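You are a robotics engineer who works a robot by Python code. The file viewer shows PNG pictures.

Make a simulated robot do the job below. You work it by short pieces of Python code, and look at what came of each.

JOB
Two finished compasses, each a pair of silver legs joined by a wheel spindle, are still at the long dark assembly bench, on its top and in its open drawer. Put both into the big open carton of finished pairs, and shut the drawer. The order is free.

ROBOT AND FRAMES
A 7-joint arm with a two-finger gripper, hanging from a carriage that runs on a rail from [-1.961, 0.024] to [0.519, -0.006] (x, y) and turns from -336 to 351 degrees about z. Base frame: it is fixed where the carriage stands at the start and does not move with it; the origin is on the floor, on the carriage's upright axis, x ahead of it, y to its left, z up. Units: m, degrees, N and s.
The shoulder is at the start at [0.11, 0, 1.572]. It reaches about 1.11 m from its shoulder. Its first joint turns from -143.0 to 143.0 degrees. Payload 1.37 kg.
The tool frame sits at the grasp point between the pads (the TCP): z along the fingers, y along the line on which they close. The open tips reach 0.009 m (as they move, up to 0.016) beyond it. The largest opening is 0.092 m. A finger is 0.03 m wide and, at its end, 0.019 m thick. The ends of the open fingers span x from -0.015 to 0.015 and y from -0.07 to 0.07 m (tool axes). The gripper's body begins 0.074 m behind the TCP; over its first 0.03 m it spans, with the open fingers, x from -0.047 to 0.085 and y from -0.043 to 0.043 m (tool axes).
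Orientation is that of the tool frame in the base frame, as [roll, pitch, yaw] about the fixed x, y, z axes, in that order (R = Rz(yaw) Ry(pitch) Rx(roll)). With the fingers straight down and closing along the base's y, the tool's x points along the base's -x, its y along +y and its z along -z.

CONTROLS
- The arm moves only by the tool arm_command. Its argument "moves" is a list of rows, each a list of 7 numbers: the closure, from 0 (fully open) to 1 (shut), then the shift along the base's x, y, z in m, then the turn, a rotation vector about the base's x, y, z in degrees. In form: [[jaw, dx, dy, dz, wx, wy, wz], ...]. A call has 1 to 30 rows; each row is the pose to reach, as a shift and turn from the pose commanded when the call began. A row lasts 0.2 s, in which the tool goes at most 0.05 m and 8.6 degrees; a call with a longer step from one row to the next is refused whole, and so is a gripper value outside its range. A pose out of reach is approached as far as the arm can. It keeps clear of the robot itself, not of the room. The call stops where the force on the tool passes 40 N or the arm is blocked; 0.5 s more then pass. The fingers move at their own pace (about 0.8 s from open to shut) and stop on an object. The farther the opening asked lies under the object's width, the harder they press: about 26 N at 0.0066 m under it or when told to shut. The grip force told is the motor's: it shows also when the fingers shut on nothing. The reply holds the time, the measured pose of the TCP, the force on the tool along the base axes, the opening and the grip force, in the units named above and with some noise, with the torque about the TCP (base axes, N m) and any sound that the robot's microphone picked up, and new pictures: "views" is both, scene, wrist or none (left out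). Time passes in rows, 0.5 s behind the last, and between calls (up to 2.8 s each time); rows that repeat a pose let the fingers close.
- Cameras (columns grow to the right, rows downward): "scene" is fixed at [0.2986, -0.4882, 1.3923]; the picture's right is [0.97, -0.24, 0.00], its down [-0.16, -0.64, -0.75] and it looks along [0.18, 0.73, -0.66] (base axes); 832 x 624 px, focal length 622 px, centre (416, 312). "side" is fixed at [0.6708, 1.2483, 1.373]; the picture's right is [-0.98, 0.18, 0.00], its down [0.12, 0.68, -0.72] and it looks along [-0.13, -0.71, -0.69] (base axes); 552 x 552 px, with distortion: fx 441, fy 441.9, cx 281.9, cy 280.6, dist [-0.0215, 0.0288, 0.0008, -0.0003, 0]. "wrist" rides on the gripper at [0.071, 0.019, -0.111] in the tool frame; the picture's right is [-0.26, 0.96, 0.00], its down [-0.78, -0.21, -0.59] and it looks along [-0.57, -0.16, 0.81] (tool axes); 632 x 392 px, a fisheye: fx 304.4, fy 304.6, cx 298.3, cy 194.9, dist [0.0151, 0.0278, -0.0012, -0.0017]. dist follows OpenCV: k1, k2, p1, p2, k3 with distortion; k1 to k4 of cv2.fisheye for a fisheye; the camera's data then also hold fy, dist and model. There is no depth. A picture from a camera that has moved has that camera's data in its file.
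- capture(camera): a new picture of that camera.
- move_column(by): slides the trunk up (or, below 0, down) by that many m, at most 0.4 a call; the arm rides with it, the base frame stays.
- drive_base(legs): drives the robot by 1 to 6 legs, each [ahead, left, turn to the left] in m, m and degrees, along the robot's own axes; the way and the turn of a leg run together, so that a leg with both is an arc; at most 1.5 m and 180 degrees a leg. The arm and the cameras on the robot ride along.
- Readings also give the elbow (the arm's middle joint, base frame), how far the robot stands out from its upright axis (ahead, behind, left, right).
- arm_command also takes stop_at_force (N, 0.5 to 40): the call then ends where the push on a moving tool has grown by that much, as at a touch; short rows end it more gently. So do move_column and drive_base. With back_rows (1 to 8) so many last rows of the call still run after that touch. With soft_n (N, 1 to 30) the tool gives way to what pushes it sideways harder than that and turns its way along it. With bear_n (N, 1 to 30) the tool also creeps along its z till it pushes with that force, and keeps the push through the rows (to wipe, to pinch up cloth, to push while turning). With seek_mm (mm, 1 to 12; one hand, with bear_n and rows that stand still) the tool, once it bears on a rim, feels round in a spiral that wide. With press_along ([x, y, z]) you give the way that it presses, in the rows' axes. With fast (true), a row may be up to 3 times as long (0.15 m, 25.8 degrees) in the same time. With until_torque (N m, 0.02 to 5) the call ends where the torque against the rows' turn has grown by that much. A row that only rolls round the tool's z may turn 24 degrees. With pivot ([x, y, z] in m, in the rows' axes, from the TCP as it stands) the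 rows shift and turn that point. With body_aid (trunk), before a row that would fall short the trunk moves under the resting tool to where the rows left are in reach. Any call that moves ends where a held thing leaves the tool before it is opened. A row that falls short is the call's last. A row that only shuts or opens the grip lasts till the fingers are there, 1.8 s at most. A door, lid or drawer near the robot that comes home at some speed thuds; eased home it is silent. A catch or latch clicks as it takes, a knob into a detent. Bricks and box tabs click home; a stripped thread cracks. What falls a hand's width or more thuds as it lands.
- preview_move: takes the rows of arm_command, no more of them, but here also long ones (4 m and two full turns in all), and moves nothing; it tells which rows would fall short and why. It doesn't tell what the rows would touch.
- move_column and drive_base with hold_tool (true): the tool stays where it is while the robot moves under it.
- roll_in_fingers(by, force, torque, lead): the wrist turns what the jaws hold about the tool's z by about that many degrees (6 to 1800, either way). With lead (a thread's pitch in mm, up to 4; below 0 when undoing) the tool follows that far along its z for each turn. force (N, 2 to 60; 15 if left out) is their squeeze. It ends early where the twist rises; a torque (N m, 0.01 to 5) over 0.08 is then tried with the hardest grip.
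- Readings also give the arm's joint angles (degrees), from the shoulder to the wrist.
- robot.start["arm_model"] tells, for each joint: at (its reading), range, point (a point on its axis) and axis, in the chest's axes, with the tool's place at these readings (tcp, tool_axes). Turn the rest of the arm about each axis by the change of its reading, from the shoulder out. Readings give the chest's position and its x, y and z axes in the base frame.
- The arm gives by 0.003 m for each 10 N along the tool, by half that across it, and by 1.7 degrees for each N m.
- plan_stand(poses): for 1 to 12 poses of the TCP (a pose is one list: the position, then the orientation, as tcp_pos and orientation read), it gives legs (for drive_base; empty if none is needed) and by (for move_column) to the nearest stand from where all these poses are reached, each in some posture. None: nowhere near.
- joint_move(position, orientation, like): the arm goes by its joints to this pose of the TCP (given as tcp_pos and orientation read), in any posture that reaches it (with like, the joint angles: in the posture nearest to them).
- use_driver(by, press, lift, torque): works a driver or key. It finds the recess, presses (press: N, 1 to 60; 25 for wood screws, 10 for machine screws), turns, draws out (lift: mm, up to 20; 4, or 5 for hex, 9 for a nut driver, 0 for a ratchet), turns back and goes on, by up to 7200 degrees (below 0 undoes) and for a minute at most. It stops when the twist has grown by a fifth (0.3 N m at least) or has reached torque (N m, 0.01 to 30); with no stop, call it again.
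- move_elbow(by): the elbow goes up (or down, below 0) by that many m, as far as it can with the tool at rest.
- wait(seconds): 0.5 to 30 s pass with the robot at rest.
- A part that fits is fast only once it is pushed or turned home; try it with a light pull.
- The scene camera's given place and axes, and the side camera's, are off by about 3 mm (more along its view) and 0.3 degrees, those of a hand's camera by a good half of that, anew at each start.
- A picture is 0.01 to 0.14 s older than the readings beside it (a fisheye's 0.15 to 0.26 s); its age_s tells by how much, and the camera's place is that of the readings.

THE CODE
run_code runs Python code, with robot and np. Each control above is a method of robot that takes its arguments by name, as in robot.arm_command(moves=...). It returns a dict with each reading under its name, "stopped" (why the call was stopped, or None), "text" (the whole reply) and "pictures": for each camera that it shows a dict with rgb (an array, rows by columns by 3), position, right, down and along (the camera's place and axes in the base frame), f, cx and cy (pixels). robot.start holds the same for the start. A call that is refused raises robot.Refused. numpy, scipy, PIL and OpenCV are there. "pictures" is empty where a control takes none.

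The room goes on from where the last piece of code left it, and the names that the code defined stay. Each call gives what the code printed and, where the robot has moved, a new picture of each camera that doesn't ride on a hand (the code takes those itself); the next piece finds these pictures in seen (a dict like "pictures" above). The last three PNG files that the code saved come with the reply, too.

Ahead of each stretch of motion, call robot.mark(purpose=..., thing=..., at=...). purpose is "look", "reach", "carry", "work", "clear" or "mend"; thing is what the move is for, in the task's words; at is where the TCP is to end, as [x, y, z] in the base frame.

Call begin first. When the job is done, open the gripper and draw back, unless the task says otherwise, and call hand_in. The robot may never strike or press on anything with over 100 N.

Request:
begin()

```text
The code runs in /workdir/runs/start0.
time: 0.0
tcp_pos: [0.4277, 0.492, 0.9999]
orientation: [179.9, 0.0, 180.0]
ft_force: [1.2, 0.1, 0.3]
torque: [0.01, -0.01, -0.02]
grip_width: 0.092
grip_force: 0.0
joint angles: [-13.0, 37.4, -36.1, -12.2, 27.3, -17.3, 66.1]
elbow: [0.3626, 0.3461, 1.4155]
trunk travel left (down, up): [-0.404, 0.177]
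robot x, y, heading: [-0.0012, -0.0018, -0.0]
stands out: [0.488, 0.14, 0.563, 0.1]
chest position: [0.0007, 0.0005, 1.4864]
chest axes: [[1.0, 0.0, 0.0], [0.0, 1.0, 0.0], [0.0, 0.0, 1.0]]
at 0 s; pictures: scene, side
```

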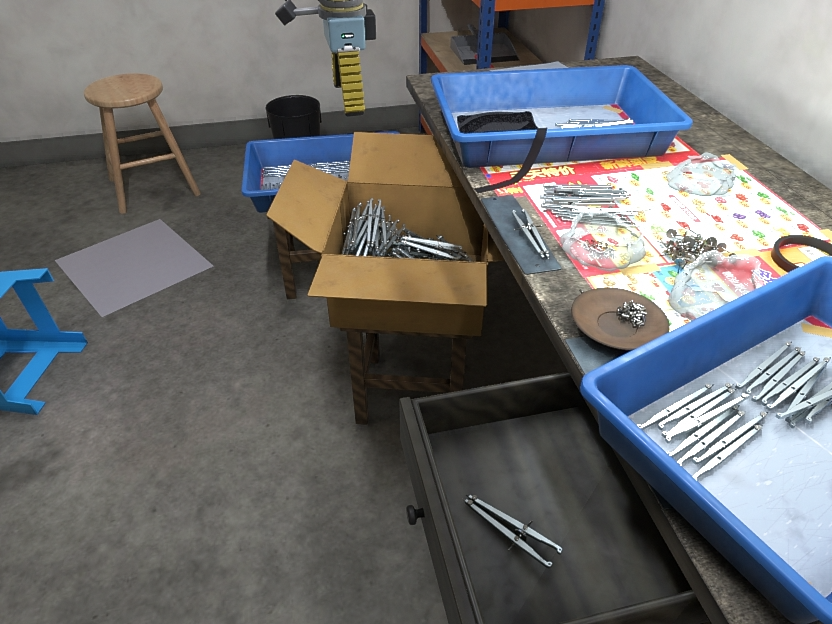

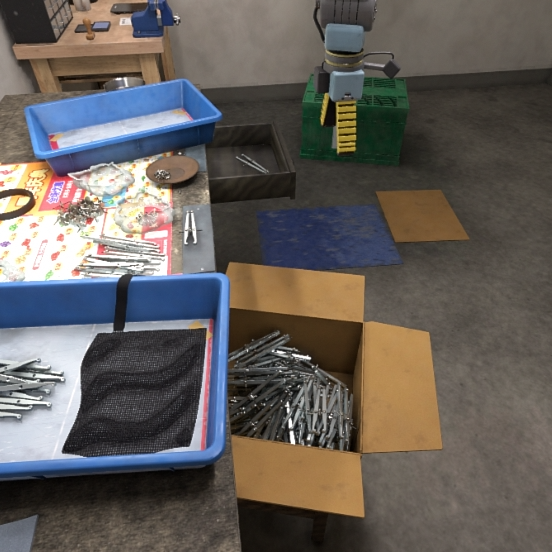

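```python
import numpy as np, cv2
from PIL import Image
S=robot.start
print(S.keys())
print(S['arm_model'])
for k,v in S['pictures'].items():
    print(k,{a:b for a,b in v.items() if a!='rgb'})
w=robot.capture(camera='wrist')
print(w['text'])
W0=w['pictures']['wrist']
print({a:b for a,b in W0.items() if a!='rgb'})
def crop(p,box,s,name):
    im=Image.fromarray(p['rgb']).crop(box)
    im=im.resize((im.width*s,im.height*s),Image.BICUBIC); im.save(name)
crop(W0,(0,0,632,392),2,'w.png')
crop(S['pictures']['scene'],(470,180,590,290),8,'a.png')
crop(S['pictures']['scene'],(390,460,590,600),6,'b.png')
```

```text
dict_keys(['stopped', 'text', 'time', 'tcp_pos', 'orientation', 'ft_force', 'torque', 'grip_width', 'grip_force', 'joint angles', 'elbow', 'trunk travel left (down, up)', 'robot x, y, heading', 'stands out', 'chest position', 'chest axes', 'pictures', 'arm_model'])
{'at': [-13.02, 37.43, -36.07, -12.18, 27.34, -17.27, 66.11], 'range': [[-141.0, 141.0], [-24.0, 37.0], [-36.0, 36.0], [-17.0, 37.0], [-164.0, 164.0], [-39.0, 39.0], [-172.0, 172.0]], 'point': [[0.11, 0.0, 0.085], [0.2145, 0.0242, -0.0719], [0.3166, 0.089, -0.0251], [0.363, 0.3456, -0.0727], [0.3847, 0.3945, -0.1149], [0.428, 0.492, -0.2739], [0.4281, 0.492, -0.3339]], 'axis': [[0.0, 0.0, -1.0], [0.6759, -2.9229, 0.0], [0.7395, 0.171, -1.8504], [3.7082, -0.4019, 1.4448], [0.3189, 0.718, -0.6187], [2.7422, -1.2166, 0.0013], [0.0003, -0.0005, -1.0]], 'slides': [False, False, False, False, False, False, False], 'tcp': [0.4281, 0.4919, -0.4869], 'tool_axes': [[-1.0, 0.0007, -0.0003], [0.0007, 1.0, -0.0005], [0.0003, -0.0005, -1.0]]}
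scene {'position': array([ 0.2986, -0.4882,  1.3923]), 'right': array([ 0.9717, -0.2362,  0.    ]), 'down': array([-0.1552, -0.6386, -0.7538]), 'along': array([ 0.178 ,  0.7324, -0.6572]), 'f': 621.5, 'cx': 416.0, 'cy': 312.0, 'age_s': 0.061}
wrist {'position': array([0.3579, 0.5118, 1.1102]), 'right': array([ 0.2645,  0.9644, -0.0012]), 'down': array([ 0.7787, -0.2129,  0.5902]), 'along': array([ 0.5689, -0.157 , -0.8073]), 'f': 304.4, 'cx': 298.3, 'cy': 194.9, 'fy': 304.6, 'dist': array([ 0.0151,  0.0278, -0.0012, -0.0017]), 'model': 'fisheye', 'age_s': 0.189}
side {'position': array([0.6708, 1.2483, 1.373 ]), 'right': array([-0.984 ,  0.1784,  0.    ]), 'down': array([ 0.1235,  0.6812, -0.7216]), 'along': array([-0.1287, -0.71  , -0.6923]), 'f': 441.0, 'cx': 281.9, 'cy': 280.6, 'fy': 441.9, 'dist': array([-0.0215,  0.0288,  0.0008, -0.0003,  0.    ]), 'model': 'radial', 'age_s': 0.049}
taken
{'position': array([0.3579, 0.5118, 1.1102]), 'right': array([ 0.2645,  0.9644, -0.0012]), 'down': array([ 0.7787, -0.2129,  0.5902]), 'along': array([ 0.5689, -0.157 , -0.8073]), 'f': 304.4, 'cx': 298.3, 'cy': 194.9, 'fy': 304.6, 'dist': array([ 0.0151,  0.0278, -0.0012, -0.0017]), 'model': 'fisheye', 'age_s': 0.189}
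at 0 s; pictures: w.png, a.png, b.png
```

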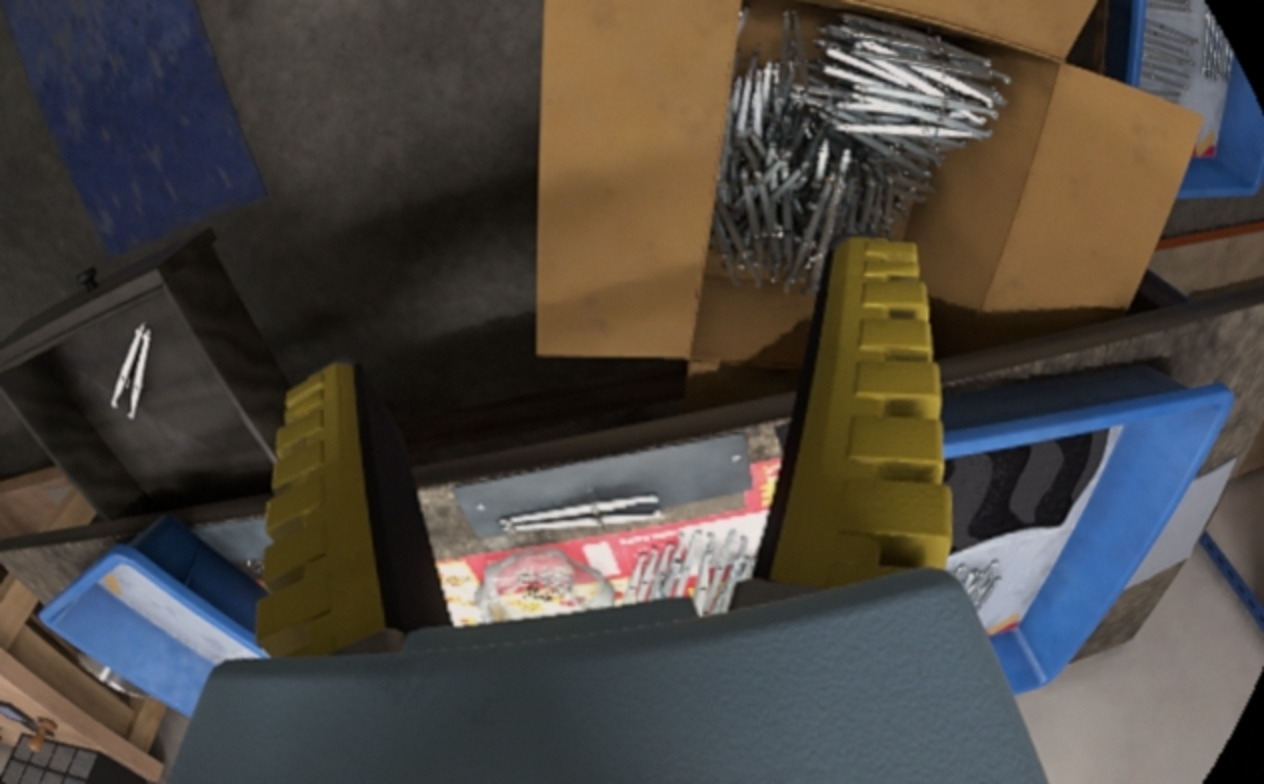

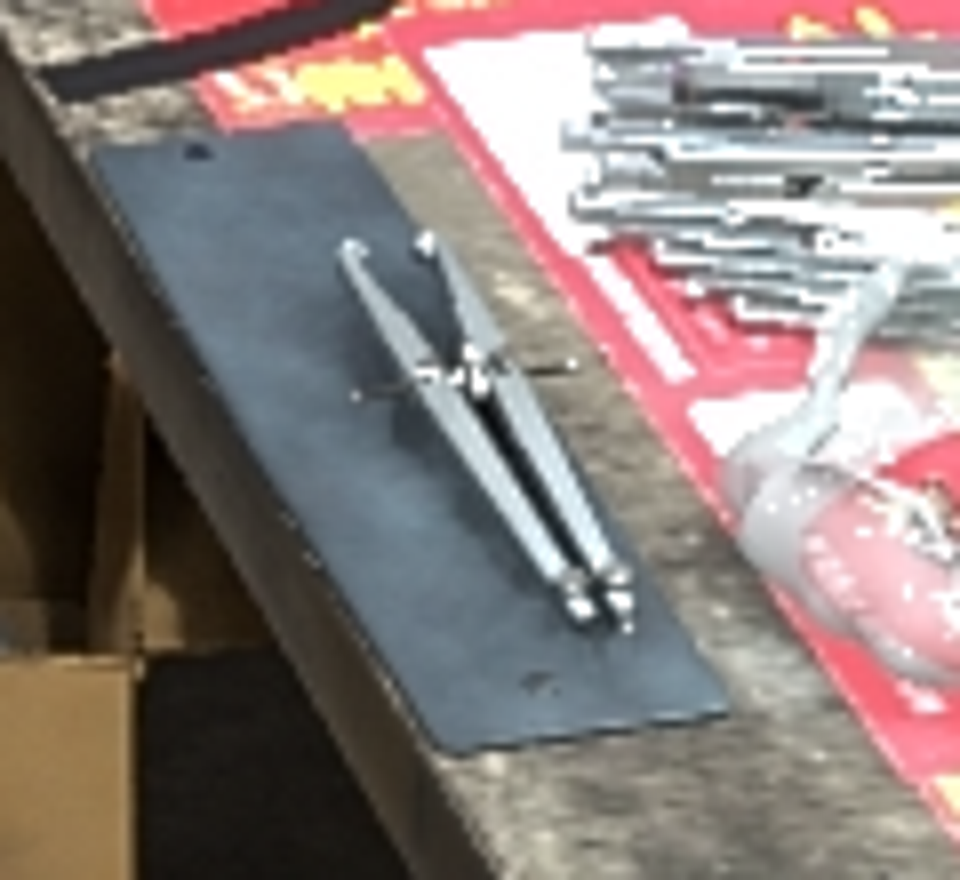

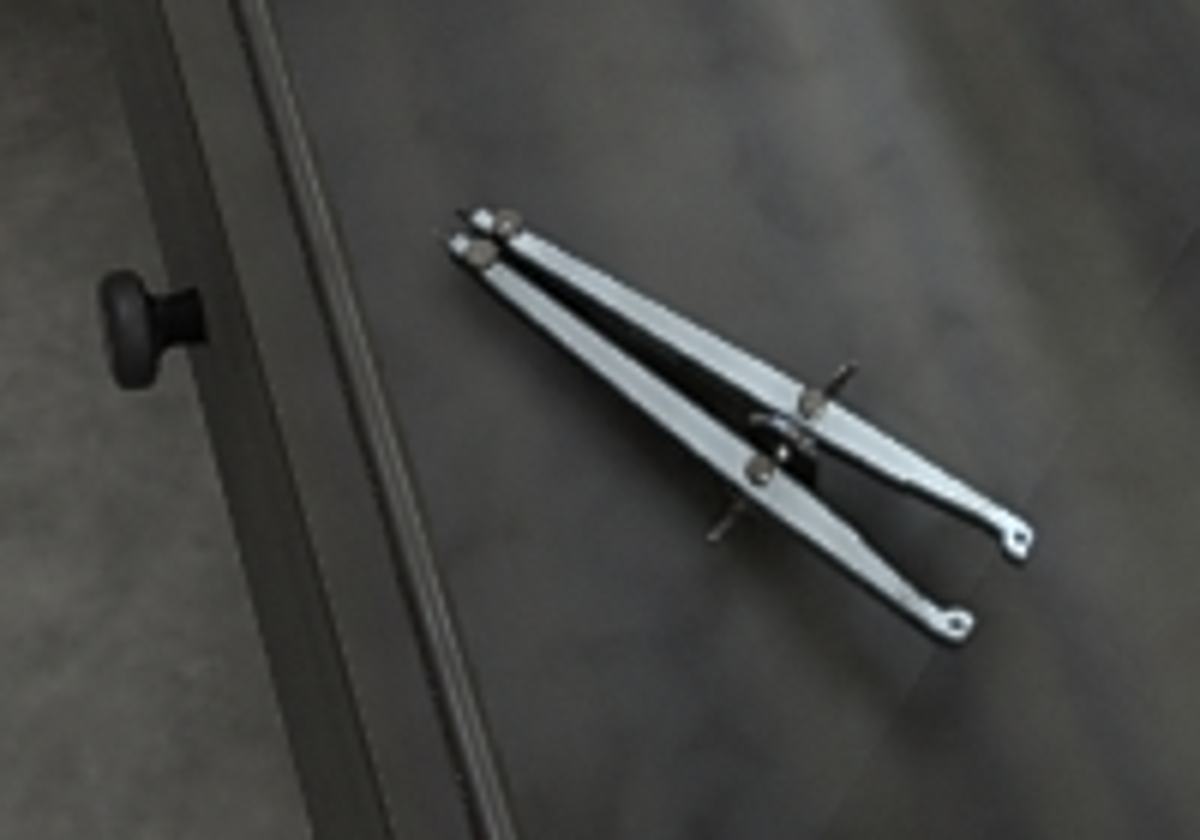

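```python
P0=S['pictures']
crop(P0['side'],(160,190,230,260),12,'a.png')
crop(P0['side'],(200,110,310,210),9,'b.png')
crop(P0['scene'],(560,130,832,500),3,'c.png')
```

```text
at 0 s; pictures: a.png, b.png, c.png
```

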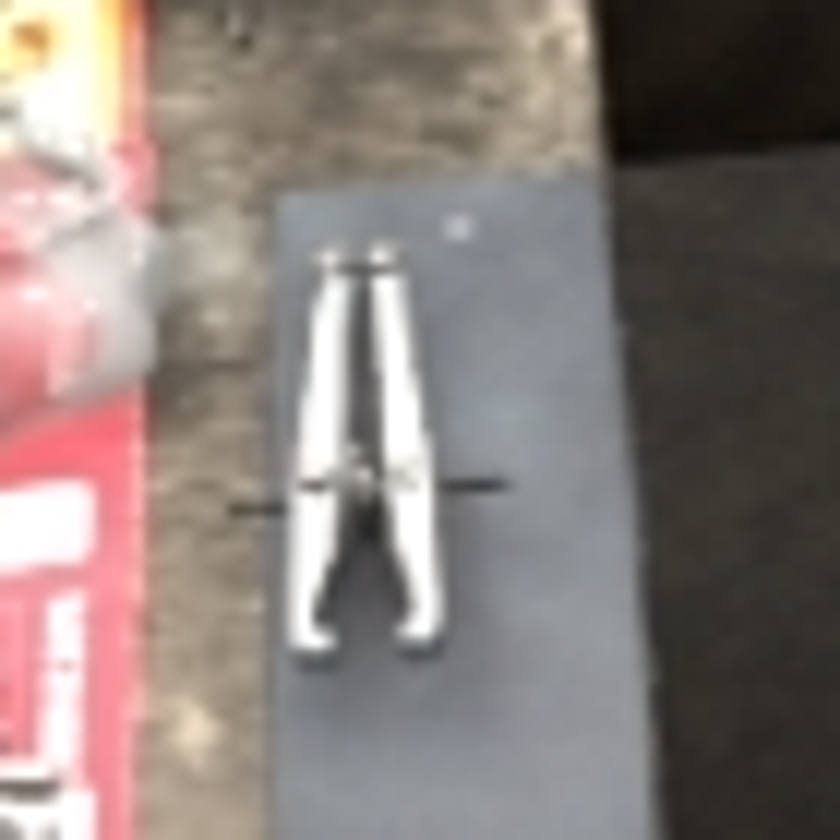

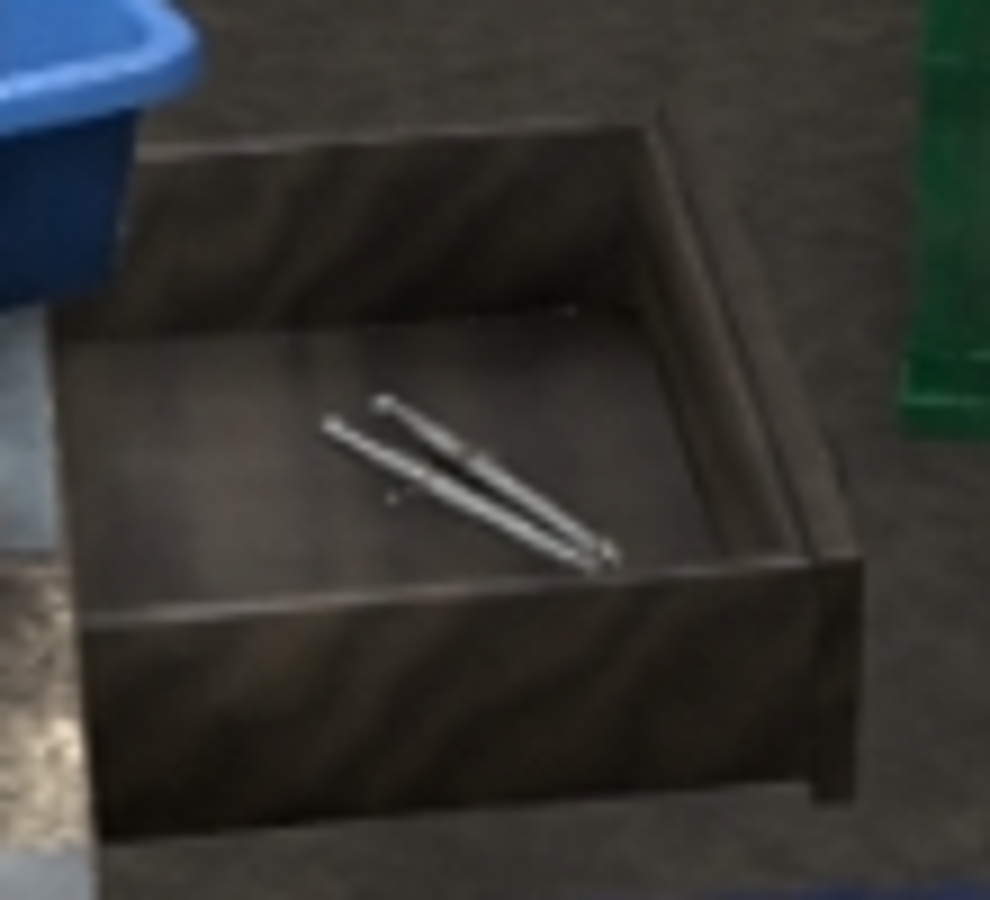

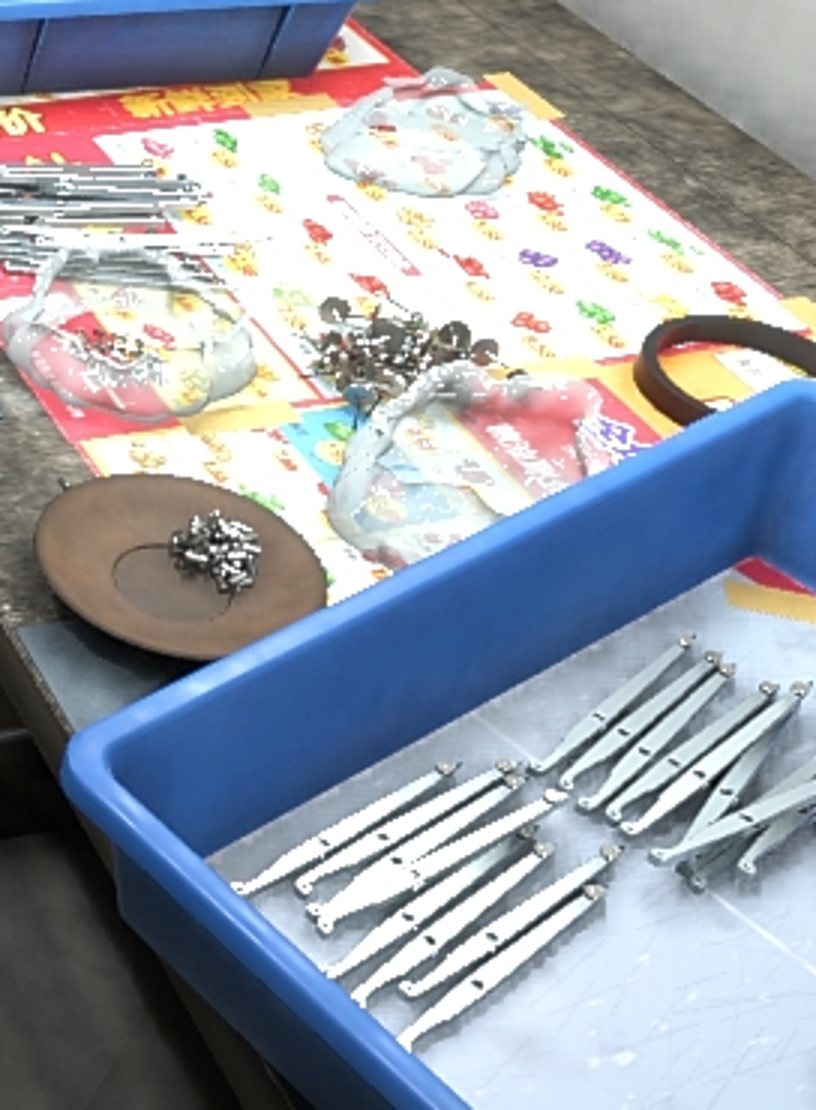

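```python
from scipy.spatial.transform import Rotation as Rot
np.set_printoptions(precision=4,suppress=True)
def K(p): return np.array([[p['f'],0,p['cx']],[0,p.get('fy',p['f']),p['cy']],[0,0,1.]])
def Rm(p): return np.array([p['right'],p['down'],p['along']]).T
def ray(p,uv):
    uv=np.array(uv,float).reshape(1,1,2)
    if p.get('model')=='fisheye': xy=cv2.fisheye.undistortPoints(uv,K(p),np.array(p['dist'],float)).ravel()
    elif p.get('dist') is not None: xy=cv2.undistortPoints(uv,K(p),np.array(p['dist'],float)).ravel()
    else: xy=(uv.ravel()-[p['cx'],p['cy']])/p['f']
    d=Rm(p)@np.array([xy[0],xy[1],1]); return np.array(p['position'],float),d/np.linalg.norm(d)
def proj(p,X):
    X=np.atleast_2d(np.array(X,float)); c=(X-p['position'])@Rm(p)
    if p.get('model')=='fisheye': return cv2.fisheye.projectPoints(c.reshape(-1,1,3),np.zeros(3),np.zeros(3),K(p),np.array(p['dist'],float))[0].reshape(-1,2)
    return cv2.projectPoints(c.reshape(-1,1,3),np.zeros(3),np.zeros(3),K(p),np.array(p.get('dist',np.zeros(5)),float))[0].reshape(-1,2)
def tri(*obs):
    A=np.zeros((3,3));b=np.zeros(3);rs=[]
    for p,uv in obs:
        o,d=ray(p,uv);M=np.eye(3)-np.outer(d,d);A+=M;b+=M@o;rs.append((o,M))
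    X=np.linalg.solve(A,b);return X,[round(float(np.linalg.norm(M@(X-o))),4) for o,M in rs]
def onz(p,uv,z):
    o,d=ray(p,uv);return o+d*(z-o[2])/d[2]
sc,sd=P0['scene'],P0['side']
def u(o,s,X,Y): return (o[0]+X/s,o[1]+Y/s)
A=lambda X,Y:u((470,180),8,X,Y); B=lambda X,Y:u((160,190),12,X,Y); Wf=lambda X,Y:(X/2,Y/2)
print('top')
for n,a,b in [('eyeL',(352,248),(420,632)),('eyeR',(427,241),(312,640)),('wheel',(475,372),(360,478)),('tipL',(572,580),(385,255)),('tipR',(615,576),(330,260)),('spL',(355,397),(508,486)),('spR',(575,366),(230,511)),('mat corner',(730,712),(275,192)),('mat c2',(445,755),(600,175)),('screw',(538,682),(458,228))]:
    print(n,*tri((sc,A(*a)),(sd,B(*b))))
print('screw3',tri((sc,A(538,682)),(sd,B(458,228)),(W0,Wf(480,507))))
A2=lambda X,Y:u((390,460),6,X,Y); B2=lambda X,Y:u((200,110),9,X,Y)
print('drawer')
for n,a,b,c in [('eye1',(955,625),(382,403),(114,405)),('eye2',(1018,540),(331,425),(132,415)),('tip1',(481,253),(604,548),(140,329)),('tip2',(506,222),(586,563),(148,333))]:
    print(n,*tri((sc,A2(*a)),(sd,B2(*b))),*tri((sc,A2(*a)),(sd,B2(*b)),(W0,Wf(*c))))
print('drawer front top corner',tri((sc,(401,398.5)),(sd,B2(862,558)),(W0,Wf(212,229))))
print('knob',tri((sc,A2(125,328)),(W0,Wf(86,274))))
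crop(sc,(250,110,520,350),4,'a.png')
crop(sd,(200,240,460,530),4,'b.png')
crop(sc,(380,350,760,624),3,'c.png')
```

```text
top
eyeL [0.7236 0.4624 0.7563] [0.0009, 0.0009]
eyeR [0.7428 0.4614 0.7562] [0.0014, 0.0014]
wheel [0.7338 0.409  0.7534] [0.0004, 0.0004]
tipL [0.7266 0.3306 0.7502] [0.0008, 0.0008]
tipR [0.7372 0.3303 0.7499] [0.0013, 0.0013]
spL [0.7059 0.4114 0.7494] [0.0007, 0.0007]
spR [0.7593 0.4104 0.7501] [0.0001, 0.0001]
mat corner [0.7486 0.2896 0.7404] [0.0017, 0.0017]
mat c2 [0.6825 0.2916 0.7385] [0.0002, 0.0002]
screw [0.7118 0.3094 0.7404] [0.0013, 0.0013]
screw3 (array([0.7121, 0.3076, 0.7418]), [0.0024, 0.0019, 0.0029])
drawer
eye1 [ 0.5547 -0.1544  0.6316] [0.0007, 0.0007] [ 0.5553 -0.1555  0.6343] [0.0022, 0.0027, 0.004]
eye2 [ 0.5756 -0.14    0.6318] [0.001, 0.001] [ 0.5766 -0.1403  0.6335] [0.0025, 0.0013, 0.0032]
tip1 [ 0.4855 -0.0422  0.6253] [0.001, 0.001] [ 0.4855 -0.0432  0.6265] [0.0014, 0.0016, 0.0016]
tip2 [ 0.4937 -0.035   0.6241] [0.0007, 0.0007] [ 0.4937 -0.0362  0.6254] [0.0012, 0.0017, 0.0019]
drawer front top corner (array([0.4216, 0.1285, 0.6816]), [0.0088, 0.0264, 0.027])
knob (array([ 0.3994, -0.0525,  0.6446]), [0.002, 0.002])
at 0 s; pictures: a.png, b.png, c.png
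```

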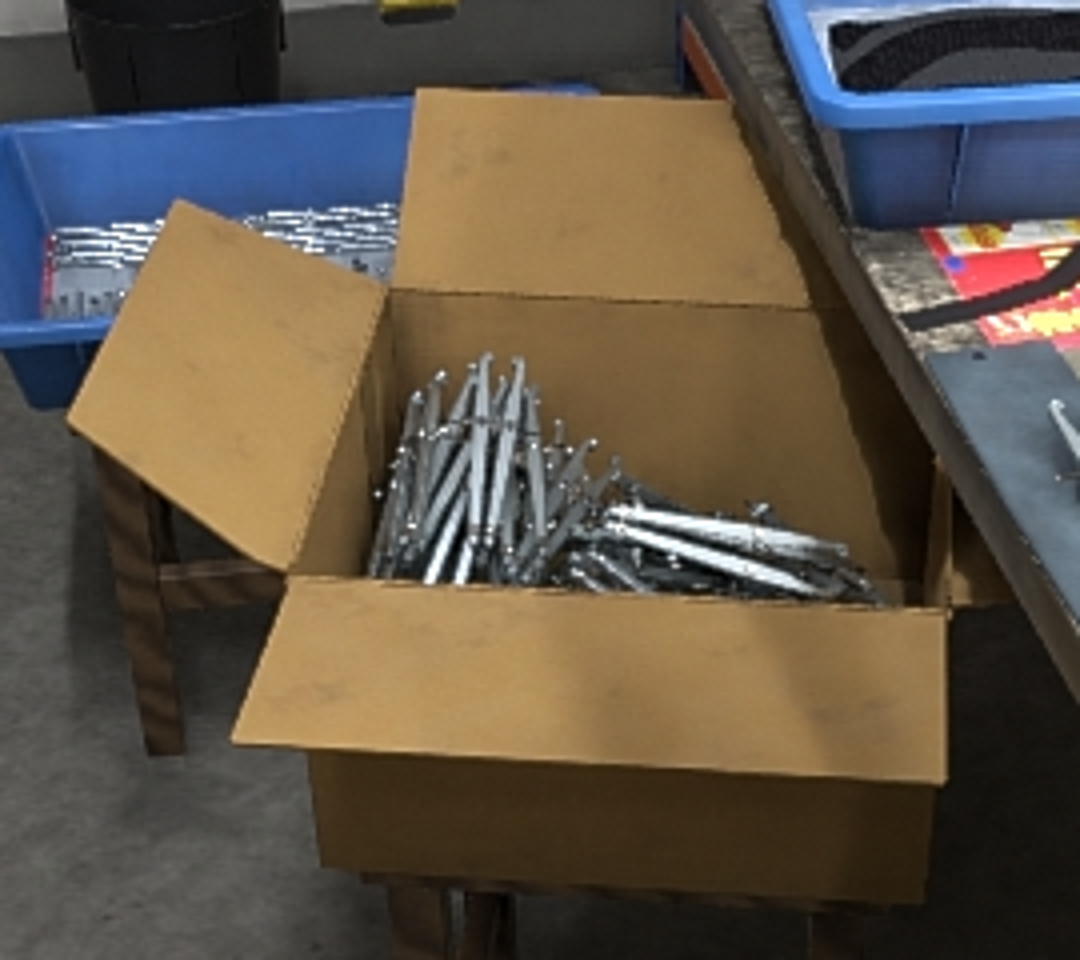

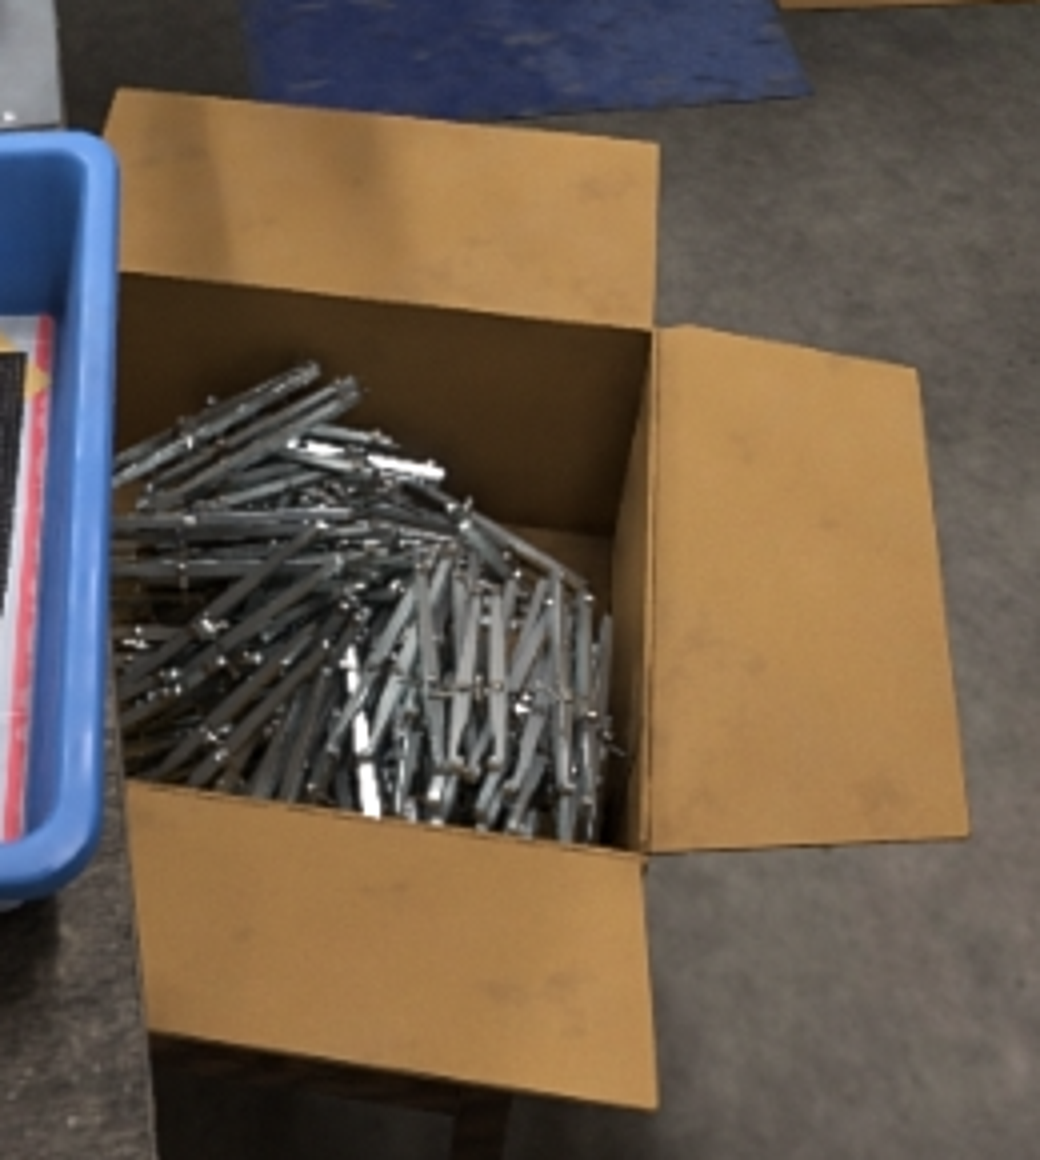

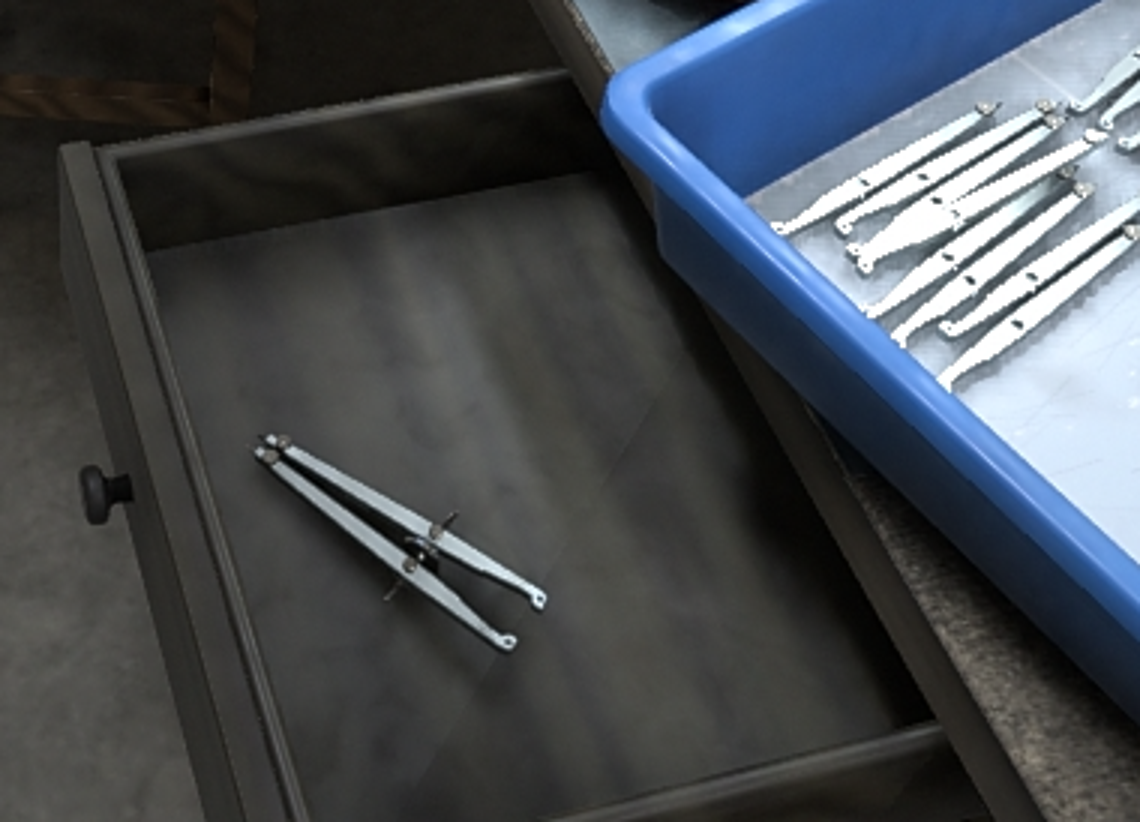

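```python
A3=lambda X,Y:u((250,110),4,X,Y); B3=lambda X,Y:u((200,240),4,X,Y); C3=lambda X,Y:u((380,350),3,X,Y)
print('rim near-left',tri((sc,A3(289,574)),(sd,B3(655,330))))
print('rim far-left',tri((sc,A3(389,288)),(sd,B3(645,853)),(W0,Wf(1062,62))))
print('flap near left',tri((sc,A3(232,741)),(sd,B3(659,145))))
print('flap near right',tri((sc,A3(946,783)),(sd,B3(119,89)),(W0,Wf(537,355))))
print('flap left a',tri((sc,A3(68,419)),(sd,B3(917,369))))
print('flap left b',tri((sc,A3(178,200)),(sd,B3(969,834))))
print('flap far',tri((sc,A3(417,89)),(sd,B3(657,1108)),(W0,Wf(1201,117))))
print('rim near right',tri((sc,A3(947,611)),(W0,Wf(690,360))))
print('box bottom nl',tri((sc,A3(322,866)),(sd,B3(612,537))))
print('pile eye1',tri((sc,A3(486,357)),(sd,B3(497,763))))
print('pile eye2',tri((sc,A3(518,361)),(sd,B3(457,763))))
print('pile eye1 w',tri((sc,A3(486,357)),(sd,B3(497,763)),(W0,Wf(995,116))))
print('pile eye2 w',tri((sc,A3(518,361)),(sd,B3(457,763)),(W0,Wf(987,133))))
print('pile tip',tri((sc,A3(617,513)),(sd,B3(335,560))))
print('pile tip',tri((sc,A3(612,524)),(sd,B3(320,527))))
print('pile wheel',tri((sc,A3(757,545)),(sd,B3(210,628))))
print('drawer')
print('front top outer +y',tri((sc,C3(60,146)),(sd,B2(862,558))))
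print('front top inner +y',tri((sc,C3(90,143)),(sd,B2(820,560))))
for z in [0.70]:
  for q in [(60,146),(90,143),(243,820),(283,820),(570,70),(940,725),(575,820)]: print(q,onz(sc,C3(*q),z))
  for q in [(662,105),(690,105),(862,558),(140,160),(85,625)]: print('sd',q,onz(sd,B2(*q),z))
for q in [(148,252),(600,172)]: print('floor',q,onz(sc,C3(*q),0.615))
for q in [(640,310),(60,342)]: print('floor sd',q,onz(sd,B2(*q),0.615))
print('bench edge',[onz(sc,C3(*q),0.74) for q in [(562,0),(850,480),(1040,820)]])
print('tray corner',tri((sc,C3(605,105)),(sd,B2(200,50))))
```

```text
rim near-left (array([0.3636, 0.6275, 0.6014]), [0.0031, 0.0031])
rim far-left (array([0.4657, 0.9235, 0.6023]), [0.0042, 0.0012, 0.0032])
flap near left (array([0.3169, 0.485 , 0.6076]), [0.002, 0.002])
flap near right (array([0.6508, 0.3707, 0.6094]), [0.0027, 0.0013, 0.0034])
flap left a (array([0.259 , 0.7222, 0.6569]), [0.0024, 0.0024])
flap left b (array([0.3415, 0.9632, 0.6569]), [0.0028, 0.0028])
flap far (array([0.5094, 1.0465, 0.6743]), [0.0047, 0.0016, 0.0033])
rim near right (array([0.6998, 0.513 , 0.6035]), [0.0035, 0.0035])
box bottom nl (array([0.3628, 0.6245, 0.3898]), [0.0039, 0.0039])
pile eye1 (array([0.5145, 0.8594, 0.5809]), [0.0031, 0.0031])
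pile eye2 (array([0.5334, 0.8546, 0.5783]), [0.0027, 0.0027])
pile eye1 w (array([0.5163, 0.859 , 0.5817]), [0.0049, 0.0015, 0.0036])
pile eye2 w (array([0.5346, 0.8533, 0.5782]), [0.0041, 0.0016, 0.0031])
pile tip (array([0.5661, 0.7147, 0.5514]), [0.0038, 0.0038])
pile tip (array([0.5651, 0.6966, 0.5561]), [0.0098, 0.0098])
pile wheel (array([0.6456, 0.718 , 0.5121]), [0.0047, 0.0047])
drawer
front top outer +y (array([0.4197, 0.1036, 0.6973]), [0.0014, 0.0014])
front top inner +y (array([0.4341, 0.1022, 0.6972]), [0.001, 0.001])
(60, 146) [0.4179 0.1016 0.7   ]
(90, 143) [0.4325 0.1    0.7   ]
(243, 820) [ 0.4127 -0.2237  0.7   ]
(283, 820) [ 0.4267 -0.2271  0.7   ]
(570, 70) [0.6804 0.0898 0.7   ]
(940, 725) [ 0.675  -0.2522  0.7   ]
(575, 820) [ 0.5285 -0.2518  0.7   ]
sd (662, 105) [ 0.4299 -0.2461  0.7   ]
sd (690, 105) [ 0.419  -0.2442  0.7   ]
sd (862, 558) [0.4221 0.1079 0.7   ]
sd (140, 160) [ 0.6356 -0.2339  0.7   ]
sd (85, 625) [0.6771 0.1041 0.7   ]
floor (148, 252) [0.4612 0.0929 0.615 ]
floor (600, 172) [0.7116 0.0872 0.615 ]
floor sd (640, 310) [ 0.4403 -0.2451  0.615 ]
floor sd (60, 342) [ 0.6746 -0.26    0.615 ]
bench edge [array([0.6743, 0.1015, 0.74  ]), array([ 0.6731, -0.172 ,  0.74  ]), array([ 0.668 , -0.3026,  0.74  ])]
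tray corner (array([ 0.617 , -0.0363,  0.8254]), [0.0, 0.0])
at 0 s; pictures: none, as the robot has not moved
```

```python
poses={'top':[0.733,0.388,0.757,180,0,90],'topup':[0.733,0.388,0.87,180,0,90],'cart':[0.55,0.68,0.56,180,0,125],'cartup':[0.55,0.66,0.80,180,0,125],'dr':[0.522,-0.085,0.632,180,0,125],'drup':[0.522,-0.085,0.80,180,0,125],'push0':[0.36,-0.075,0.645,180,0,180],'push1':[0.66,-0.075,0.645,180,-30,180]}
for k,v in poses.items():
    r=robot.plan_stand(poses=[v]); print(k,r['text'])
r=robot.plan_stand(poses=list(poses.values())); print(r)
crop(sc,(260,0,400,125),7,'a.png'); crop(sd,(300,0,420,165),6,'b.png')
```

```text
top legs: [[0.0659, -0.0008, 0.0]]
by: -0.4
topup legs: [[0.0659, -0.0008, 0.0]]
by: -0.3
cart legs: [[0.3118, -0.0038, 0.0], [0.0, 0.0, 30.0]]
by: -0.4
cartup legs: [[0.2295, -0.0028, 0.0]]
by: -0.4
dr legs: []
by: -0.2
drup legs: []
by: 0.0
push0 legs: []
by: -0.1
push1 legs: [[0.0659, -0.0008, 0.0]]
by: -0.4
{'stopped': None, 'text': 'legs: None\nby: None', 'legs': None, 'by': None, 'pictures': {}}
at 0 s; pictures: scene, side, a.png, b.png
```

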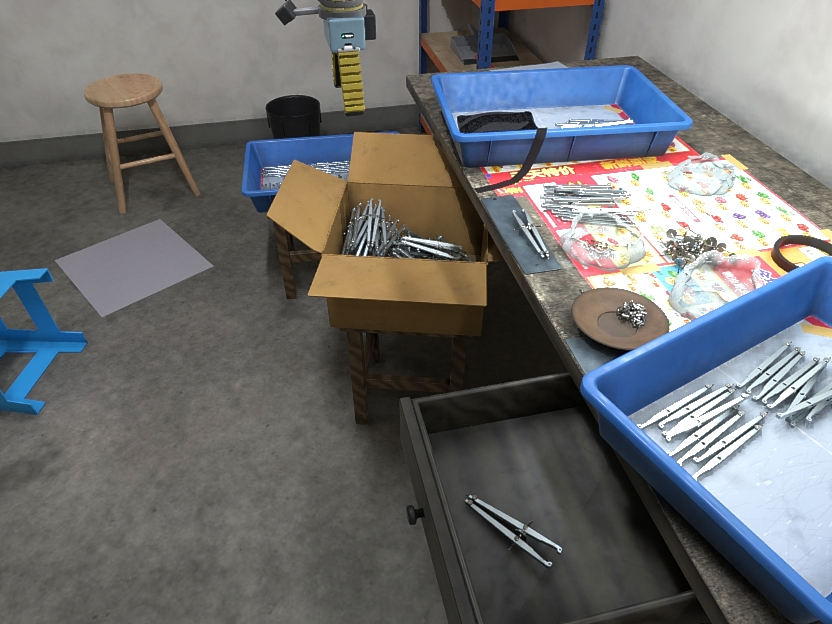

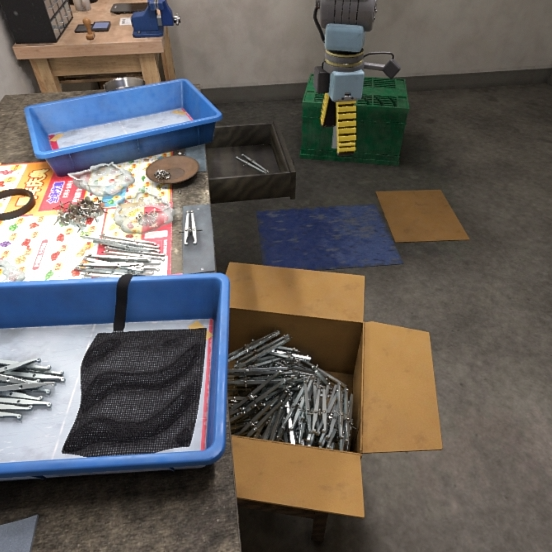

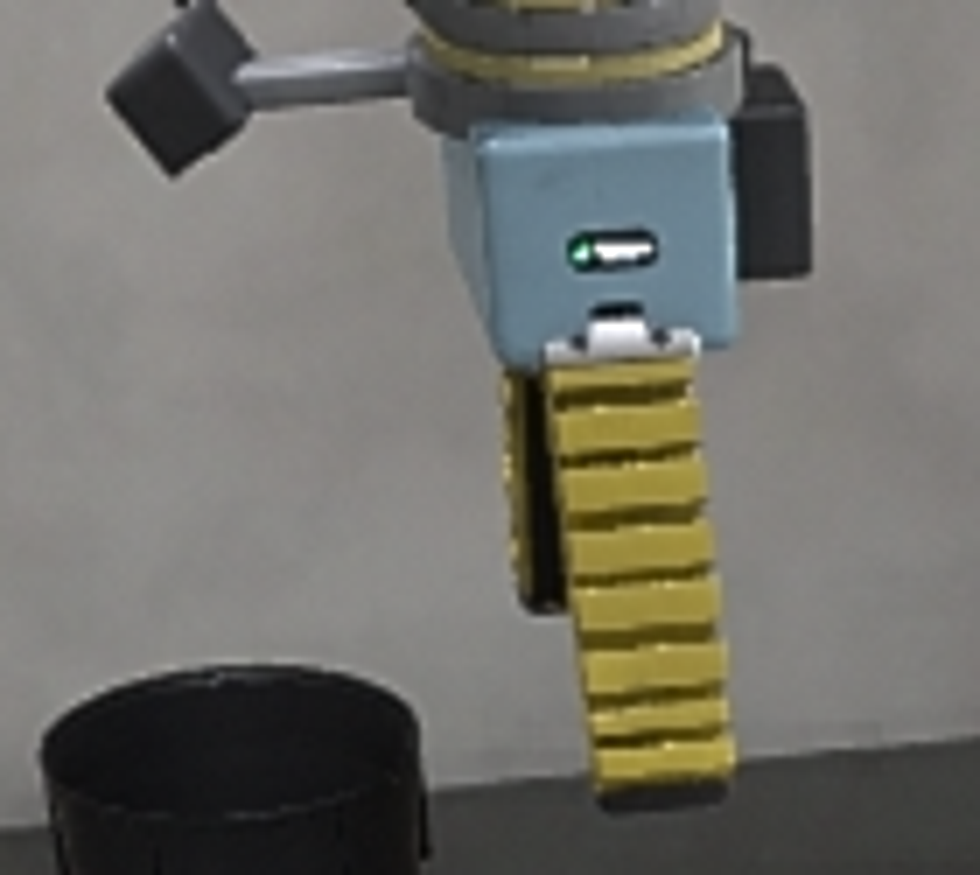

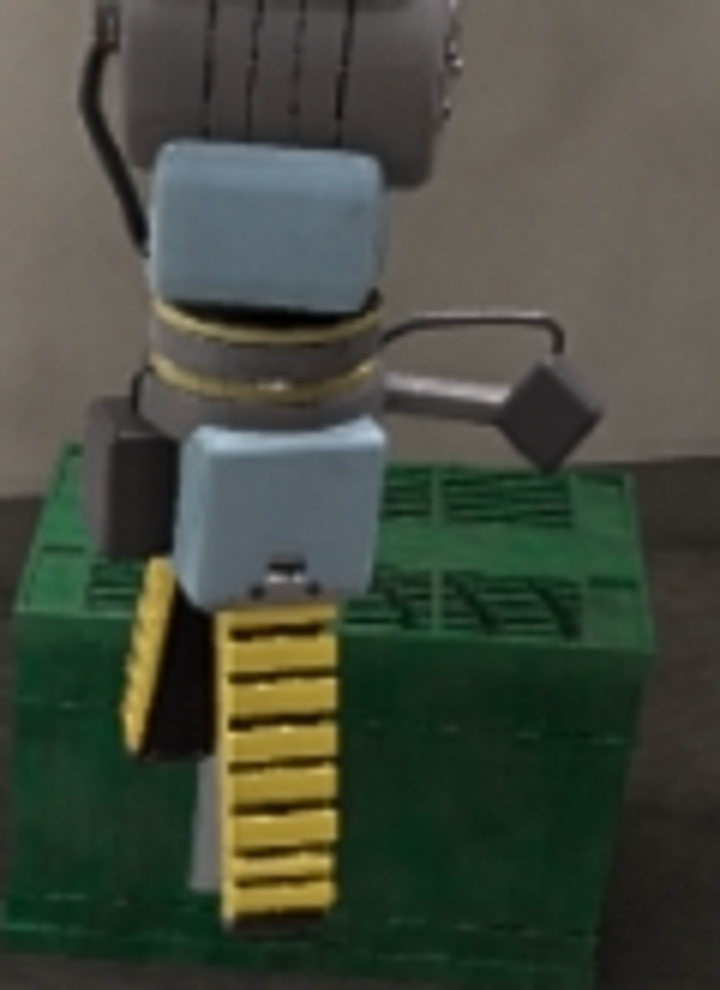

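```python
import time
def ps(*L):
    t=time.time();r=robot.plan_stand(poses=[poses[k] if isinstance(k,str) else k for k in L]); print(L,r['legs'],r['by'],round(time.time()-t,1))
ps('top','topup','cart','cartup')
ps('top','cart','dr')
ps('cart','cartup','dr','drup')
ps('top','topup','cart','cartup','dr','drup')
ps('dr','drup','push0','push1')
ps('dr','drup',[0.36,-0.075,0.645,180,-30,180],'push1')
print(Rot.from_euler('xyz',[180,-30,180],degrees=True).as_matrix())
print(Rot.from_euler('xyz',[180,30,180],degrees=True).as_matrix())
for p in [30,45,60,90]:
    ps([0.36,-0.075,0.645,180,p,180],[0.66,-0.075,0.645,180,p,180])
```

```text
('top', 'topup', 'cart', 'cartup') [[0.1619, -0.002, 0.0], [0.0, 0.0, 90.0]] -0.4 0.7
('top', 'cart', 'dr') [[0.1619, -0.002, 0.0], [0.0, 0.0, 90.0]] -0.4 0.6
('cart', 'cartup', 'dr', 'drup') None None 0.6
('top', 'topup', 'cart', 'cartup', 'dr', 'drup') None None 0.5
('dr', 'drup', 'push0', 'push1') [[0.15, -0.0018, 0.0]] -0.1 0.7
('dr', 'drup', [0.36, -0.075, 0.645, 180, -30, 180], 'push1') [[0.0869, -0.0011, 0.0]] -0.2 0.5
[[-0.866  0.    -0.5  ]
 [ 0.     1.     0.   ]
 [ 0.5    0.    -0.866]]
[[-0.866  0.     0.5  ]
 [ 0.     1.     0.   ]
 [-0.5    0.    -0.866]]
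([0.36, -0.075, 0.645, 180, 30, 180], [0.66, -0.075, 0.645, 180, 30, 180]) [] -0.2 0.4
([0.36, -0.075, 0.645, 180, 45, 180], [0.66, -0.075, 0.645, 180, 45, 180]) [] -0.2 0.3
([0.36, -0.075, 0.645, 180, 60, 180], [0.66, -0.075, 0.645, 180, 60, 180]) [] -0.3 0.3
([0.36, -0.075, 0.645, 180, 90, 180], [0.66, -0.075, 0.645, 180, 90, 180]) [] -0.3 0.4
at 0 s; pictures: scene, side
```

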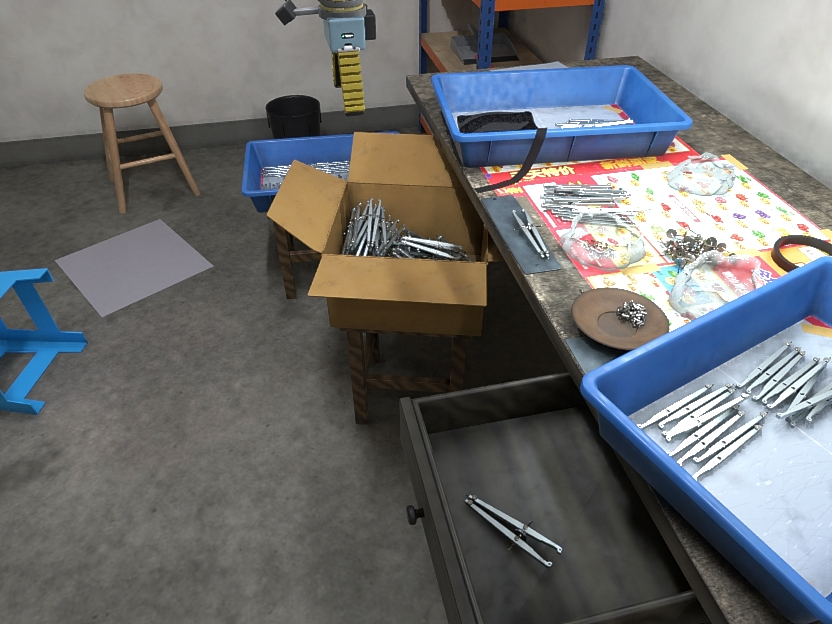

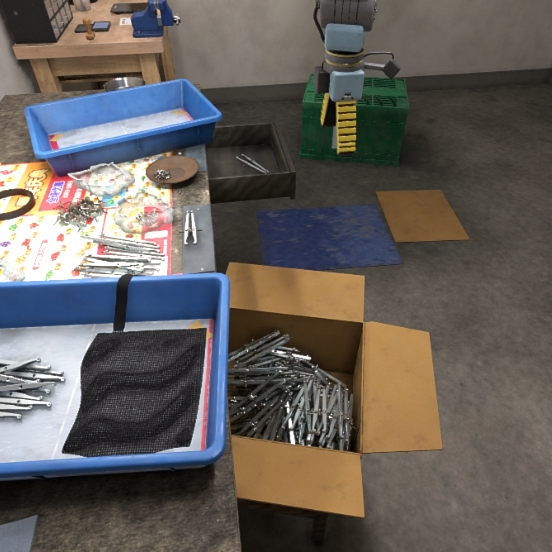

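```python
t0=np.array(S['tcp_pos']); sh=np.array([0.11,0,1.572])
e=(t0-sh)[:2]; r0=np.linalg.norm(e); e/=r0; print(r0,t0[2]-sh[2])
r=robot.preview_move(moves=[[0,0.0,0.0,-0.1,0,0,0]]); print(r)
r=robot.preview_move(moves=[[0,0.0,0.0,0.15,0,0,0]]); print(r)
r=robot.preview_move(moves=[[0,e[0]*0.1,e[1]*0.1,0.15,0,0,-90]]); print(r)
```

```text
0.5856597049481892 -0.5721
{'stopped': None, 'text': 'every row is in reach', 'every row is in reach': '', 'pictures': {}}
{'stopped': None, 'text': 'would fall short: row 1 (row 1: joint 2, 3 at its end (1 is at the shoulder); short by 0.148 m and 0.0 degrees; the last pose is in reach with the trunk moved by 0.1 m; with body_aid the robot looks for a place from which the rows are in reach)', 'would fall short': 'row 1 (row 1: joint 2, 3 at its end (1 is at the shoulder); short by 0.148 m and 0.0 degrees; the last pose is in reach with the trunk moved by 0.1 m; with body_aid the robot looks for a place from which the rows are in reach)', 'pictures': {}}
{'stopped': None, 'text': 'every row is in reach', 'every row is in reach': '', 'pictures': {}}
at 0 s; pictures: scene, side
```

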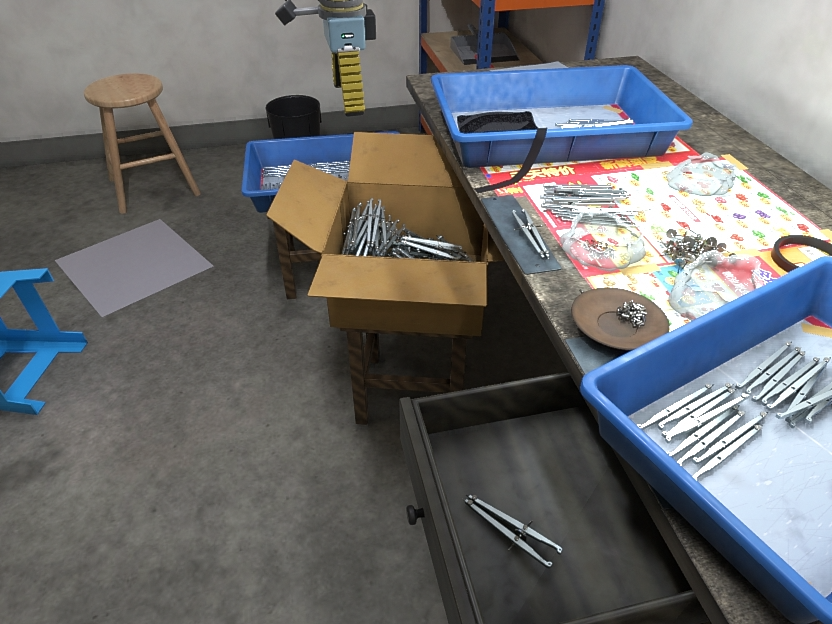

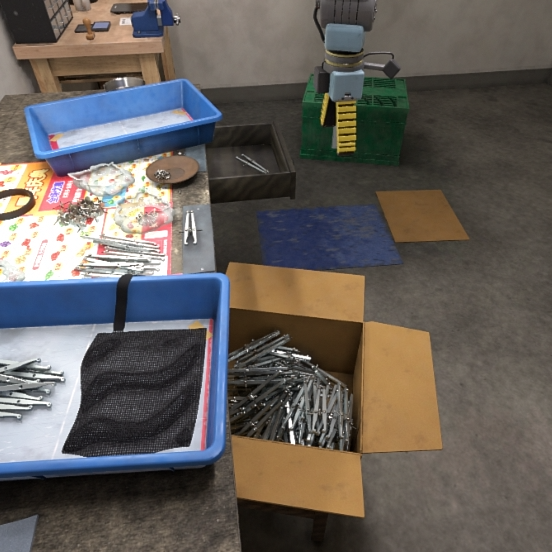

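```python
t=time.time()
rs=np.arange(0.25,0.81,0.05)
print('      ',' '.join('%4.2f'%x for x in rs))
for dz in np.arange(-0.25,-0.96,-0.05):
    row=[]
    for rr in rs:
        d=np.r_[e*(rr-r0),dz+0.5721]
        tx=robot.preview_move(moves=[[0,*map(float,d),0,0,0]])['text']
        row.append('  ok' if tx.startswith('every') else ('  po' if 'posture' in tx else '   .'))
    print('%5.2f '%dz,' '.join(row))
    if time.time()-t>150: break
print(time.time()-t)
```

```text
0.25 0.30 0.35 0.40 0.45 0.50 0.55 0.60 0.65 0.70 0.75 0.80
-0.25    po   po   po   po   po   po   po   po   po   po   po   po
-0.30    po   po   po   po   po   po   po   po   po   ok   po   po
-0.35    po   po   po   po   po   po   po    .   po   ok   po   po
-0.40    po   po    .    .    .    .    .    .   po   ok   po   po
-0.45    po   po    .    .    .    .    .    .   ok   ok   po   po
-0.50    po    .    .    .    .    .    .   po   ok   ok   po   po
-0.55     .    .   po   po   po   po   po   ok   ok   ok   po   po
-0.60     .    .   po   po   po   po   po   ok   ok   ok   po   po
-0.65     .   po   po   po   po   po   ok   ok   ok   po   po   po
-0.70    po   po   po   po   po   ok   ok   ok   ok   po   po   po
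-0.75    po   po   po   po   po   ok   ok   ok   po   po   po   po
-0.80    po   po   po   po   ok   ok   ok   po   po   po   po   po
-0.85    po   po   po   ok   ok   ok   ok   po   po   po   po   po
-0.90    po   po   po   ok   ok   ok   po   po   po   po   po   po
-0.95    po   po   ok   ok   ok    .   po   po   po   po   po   po
48.480966329574585
at 0 s; pictures: scene, side
```

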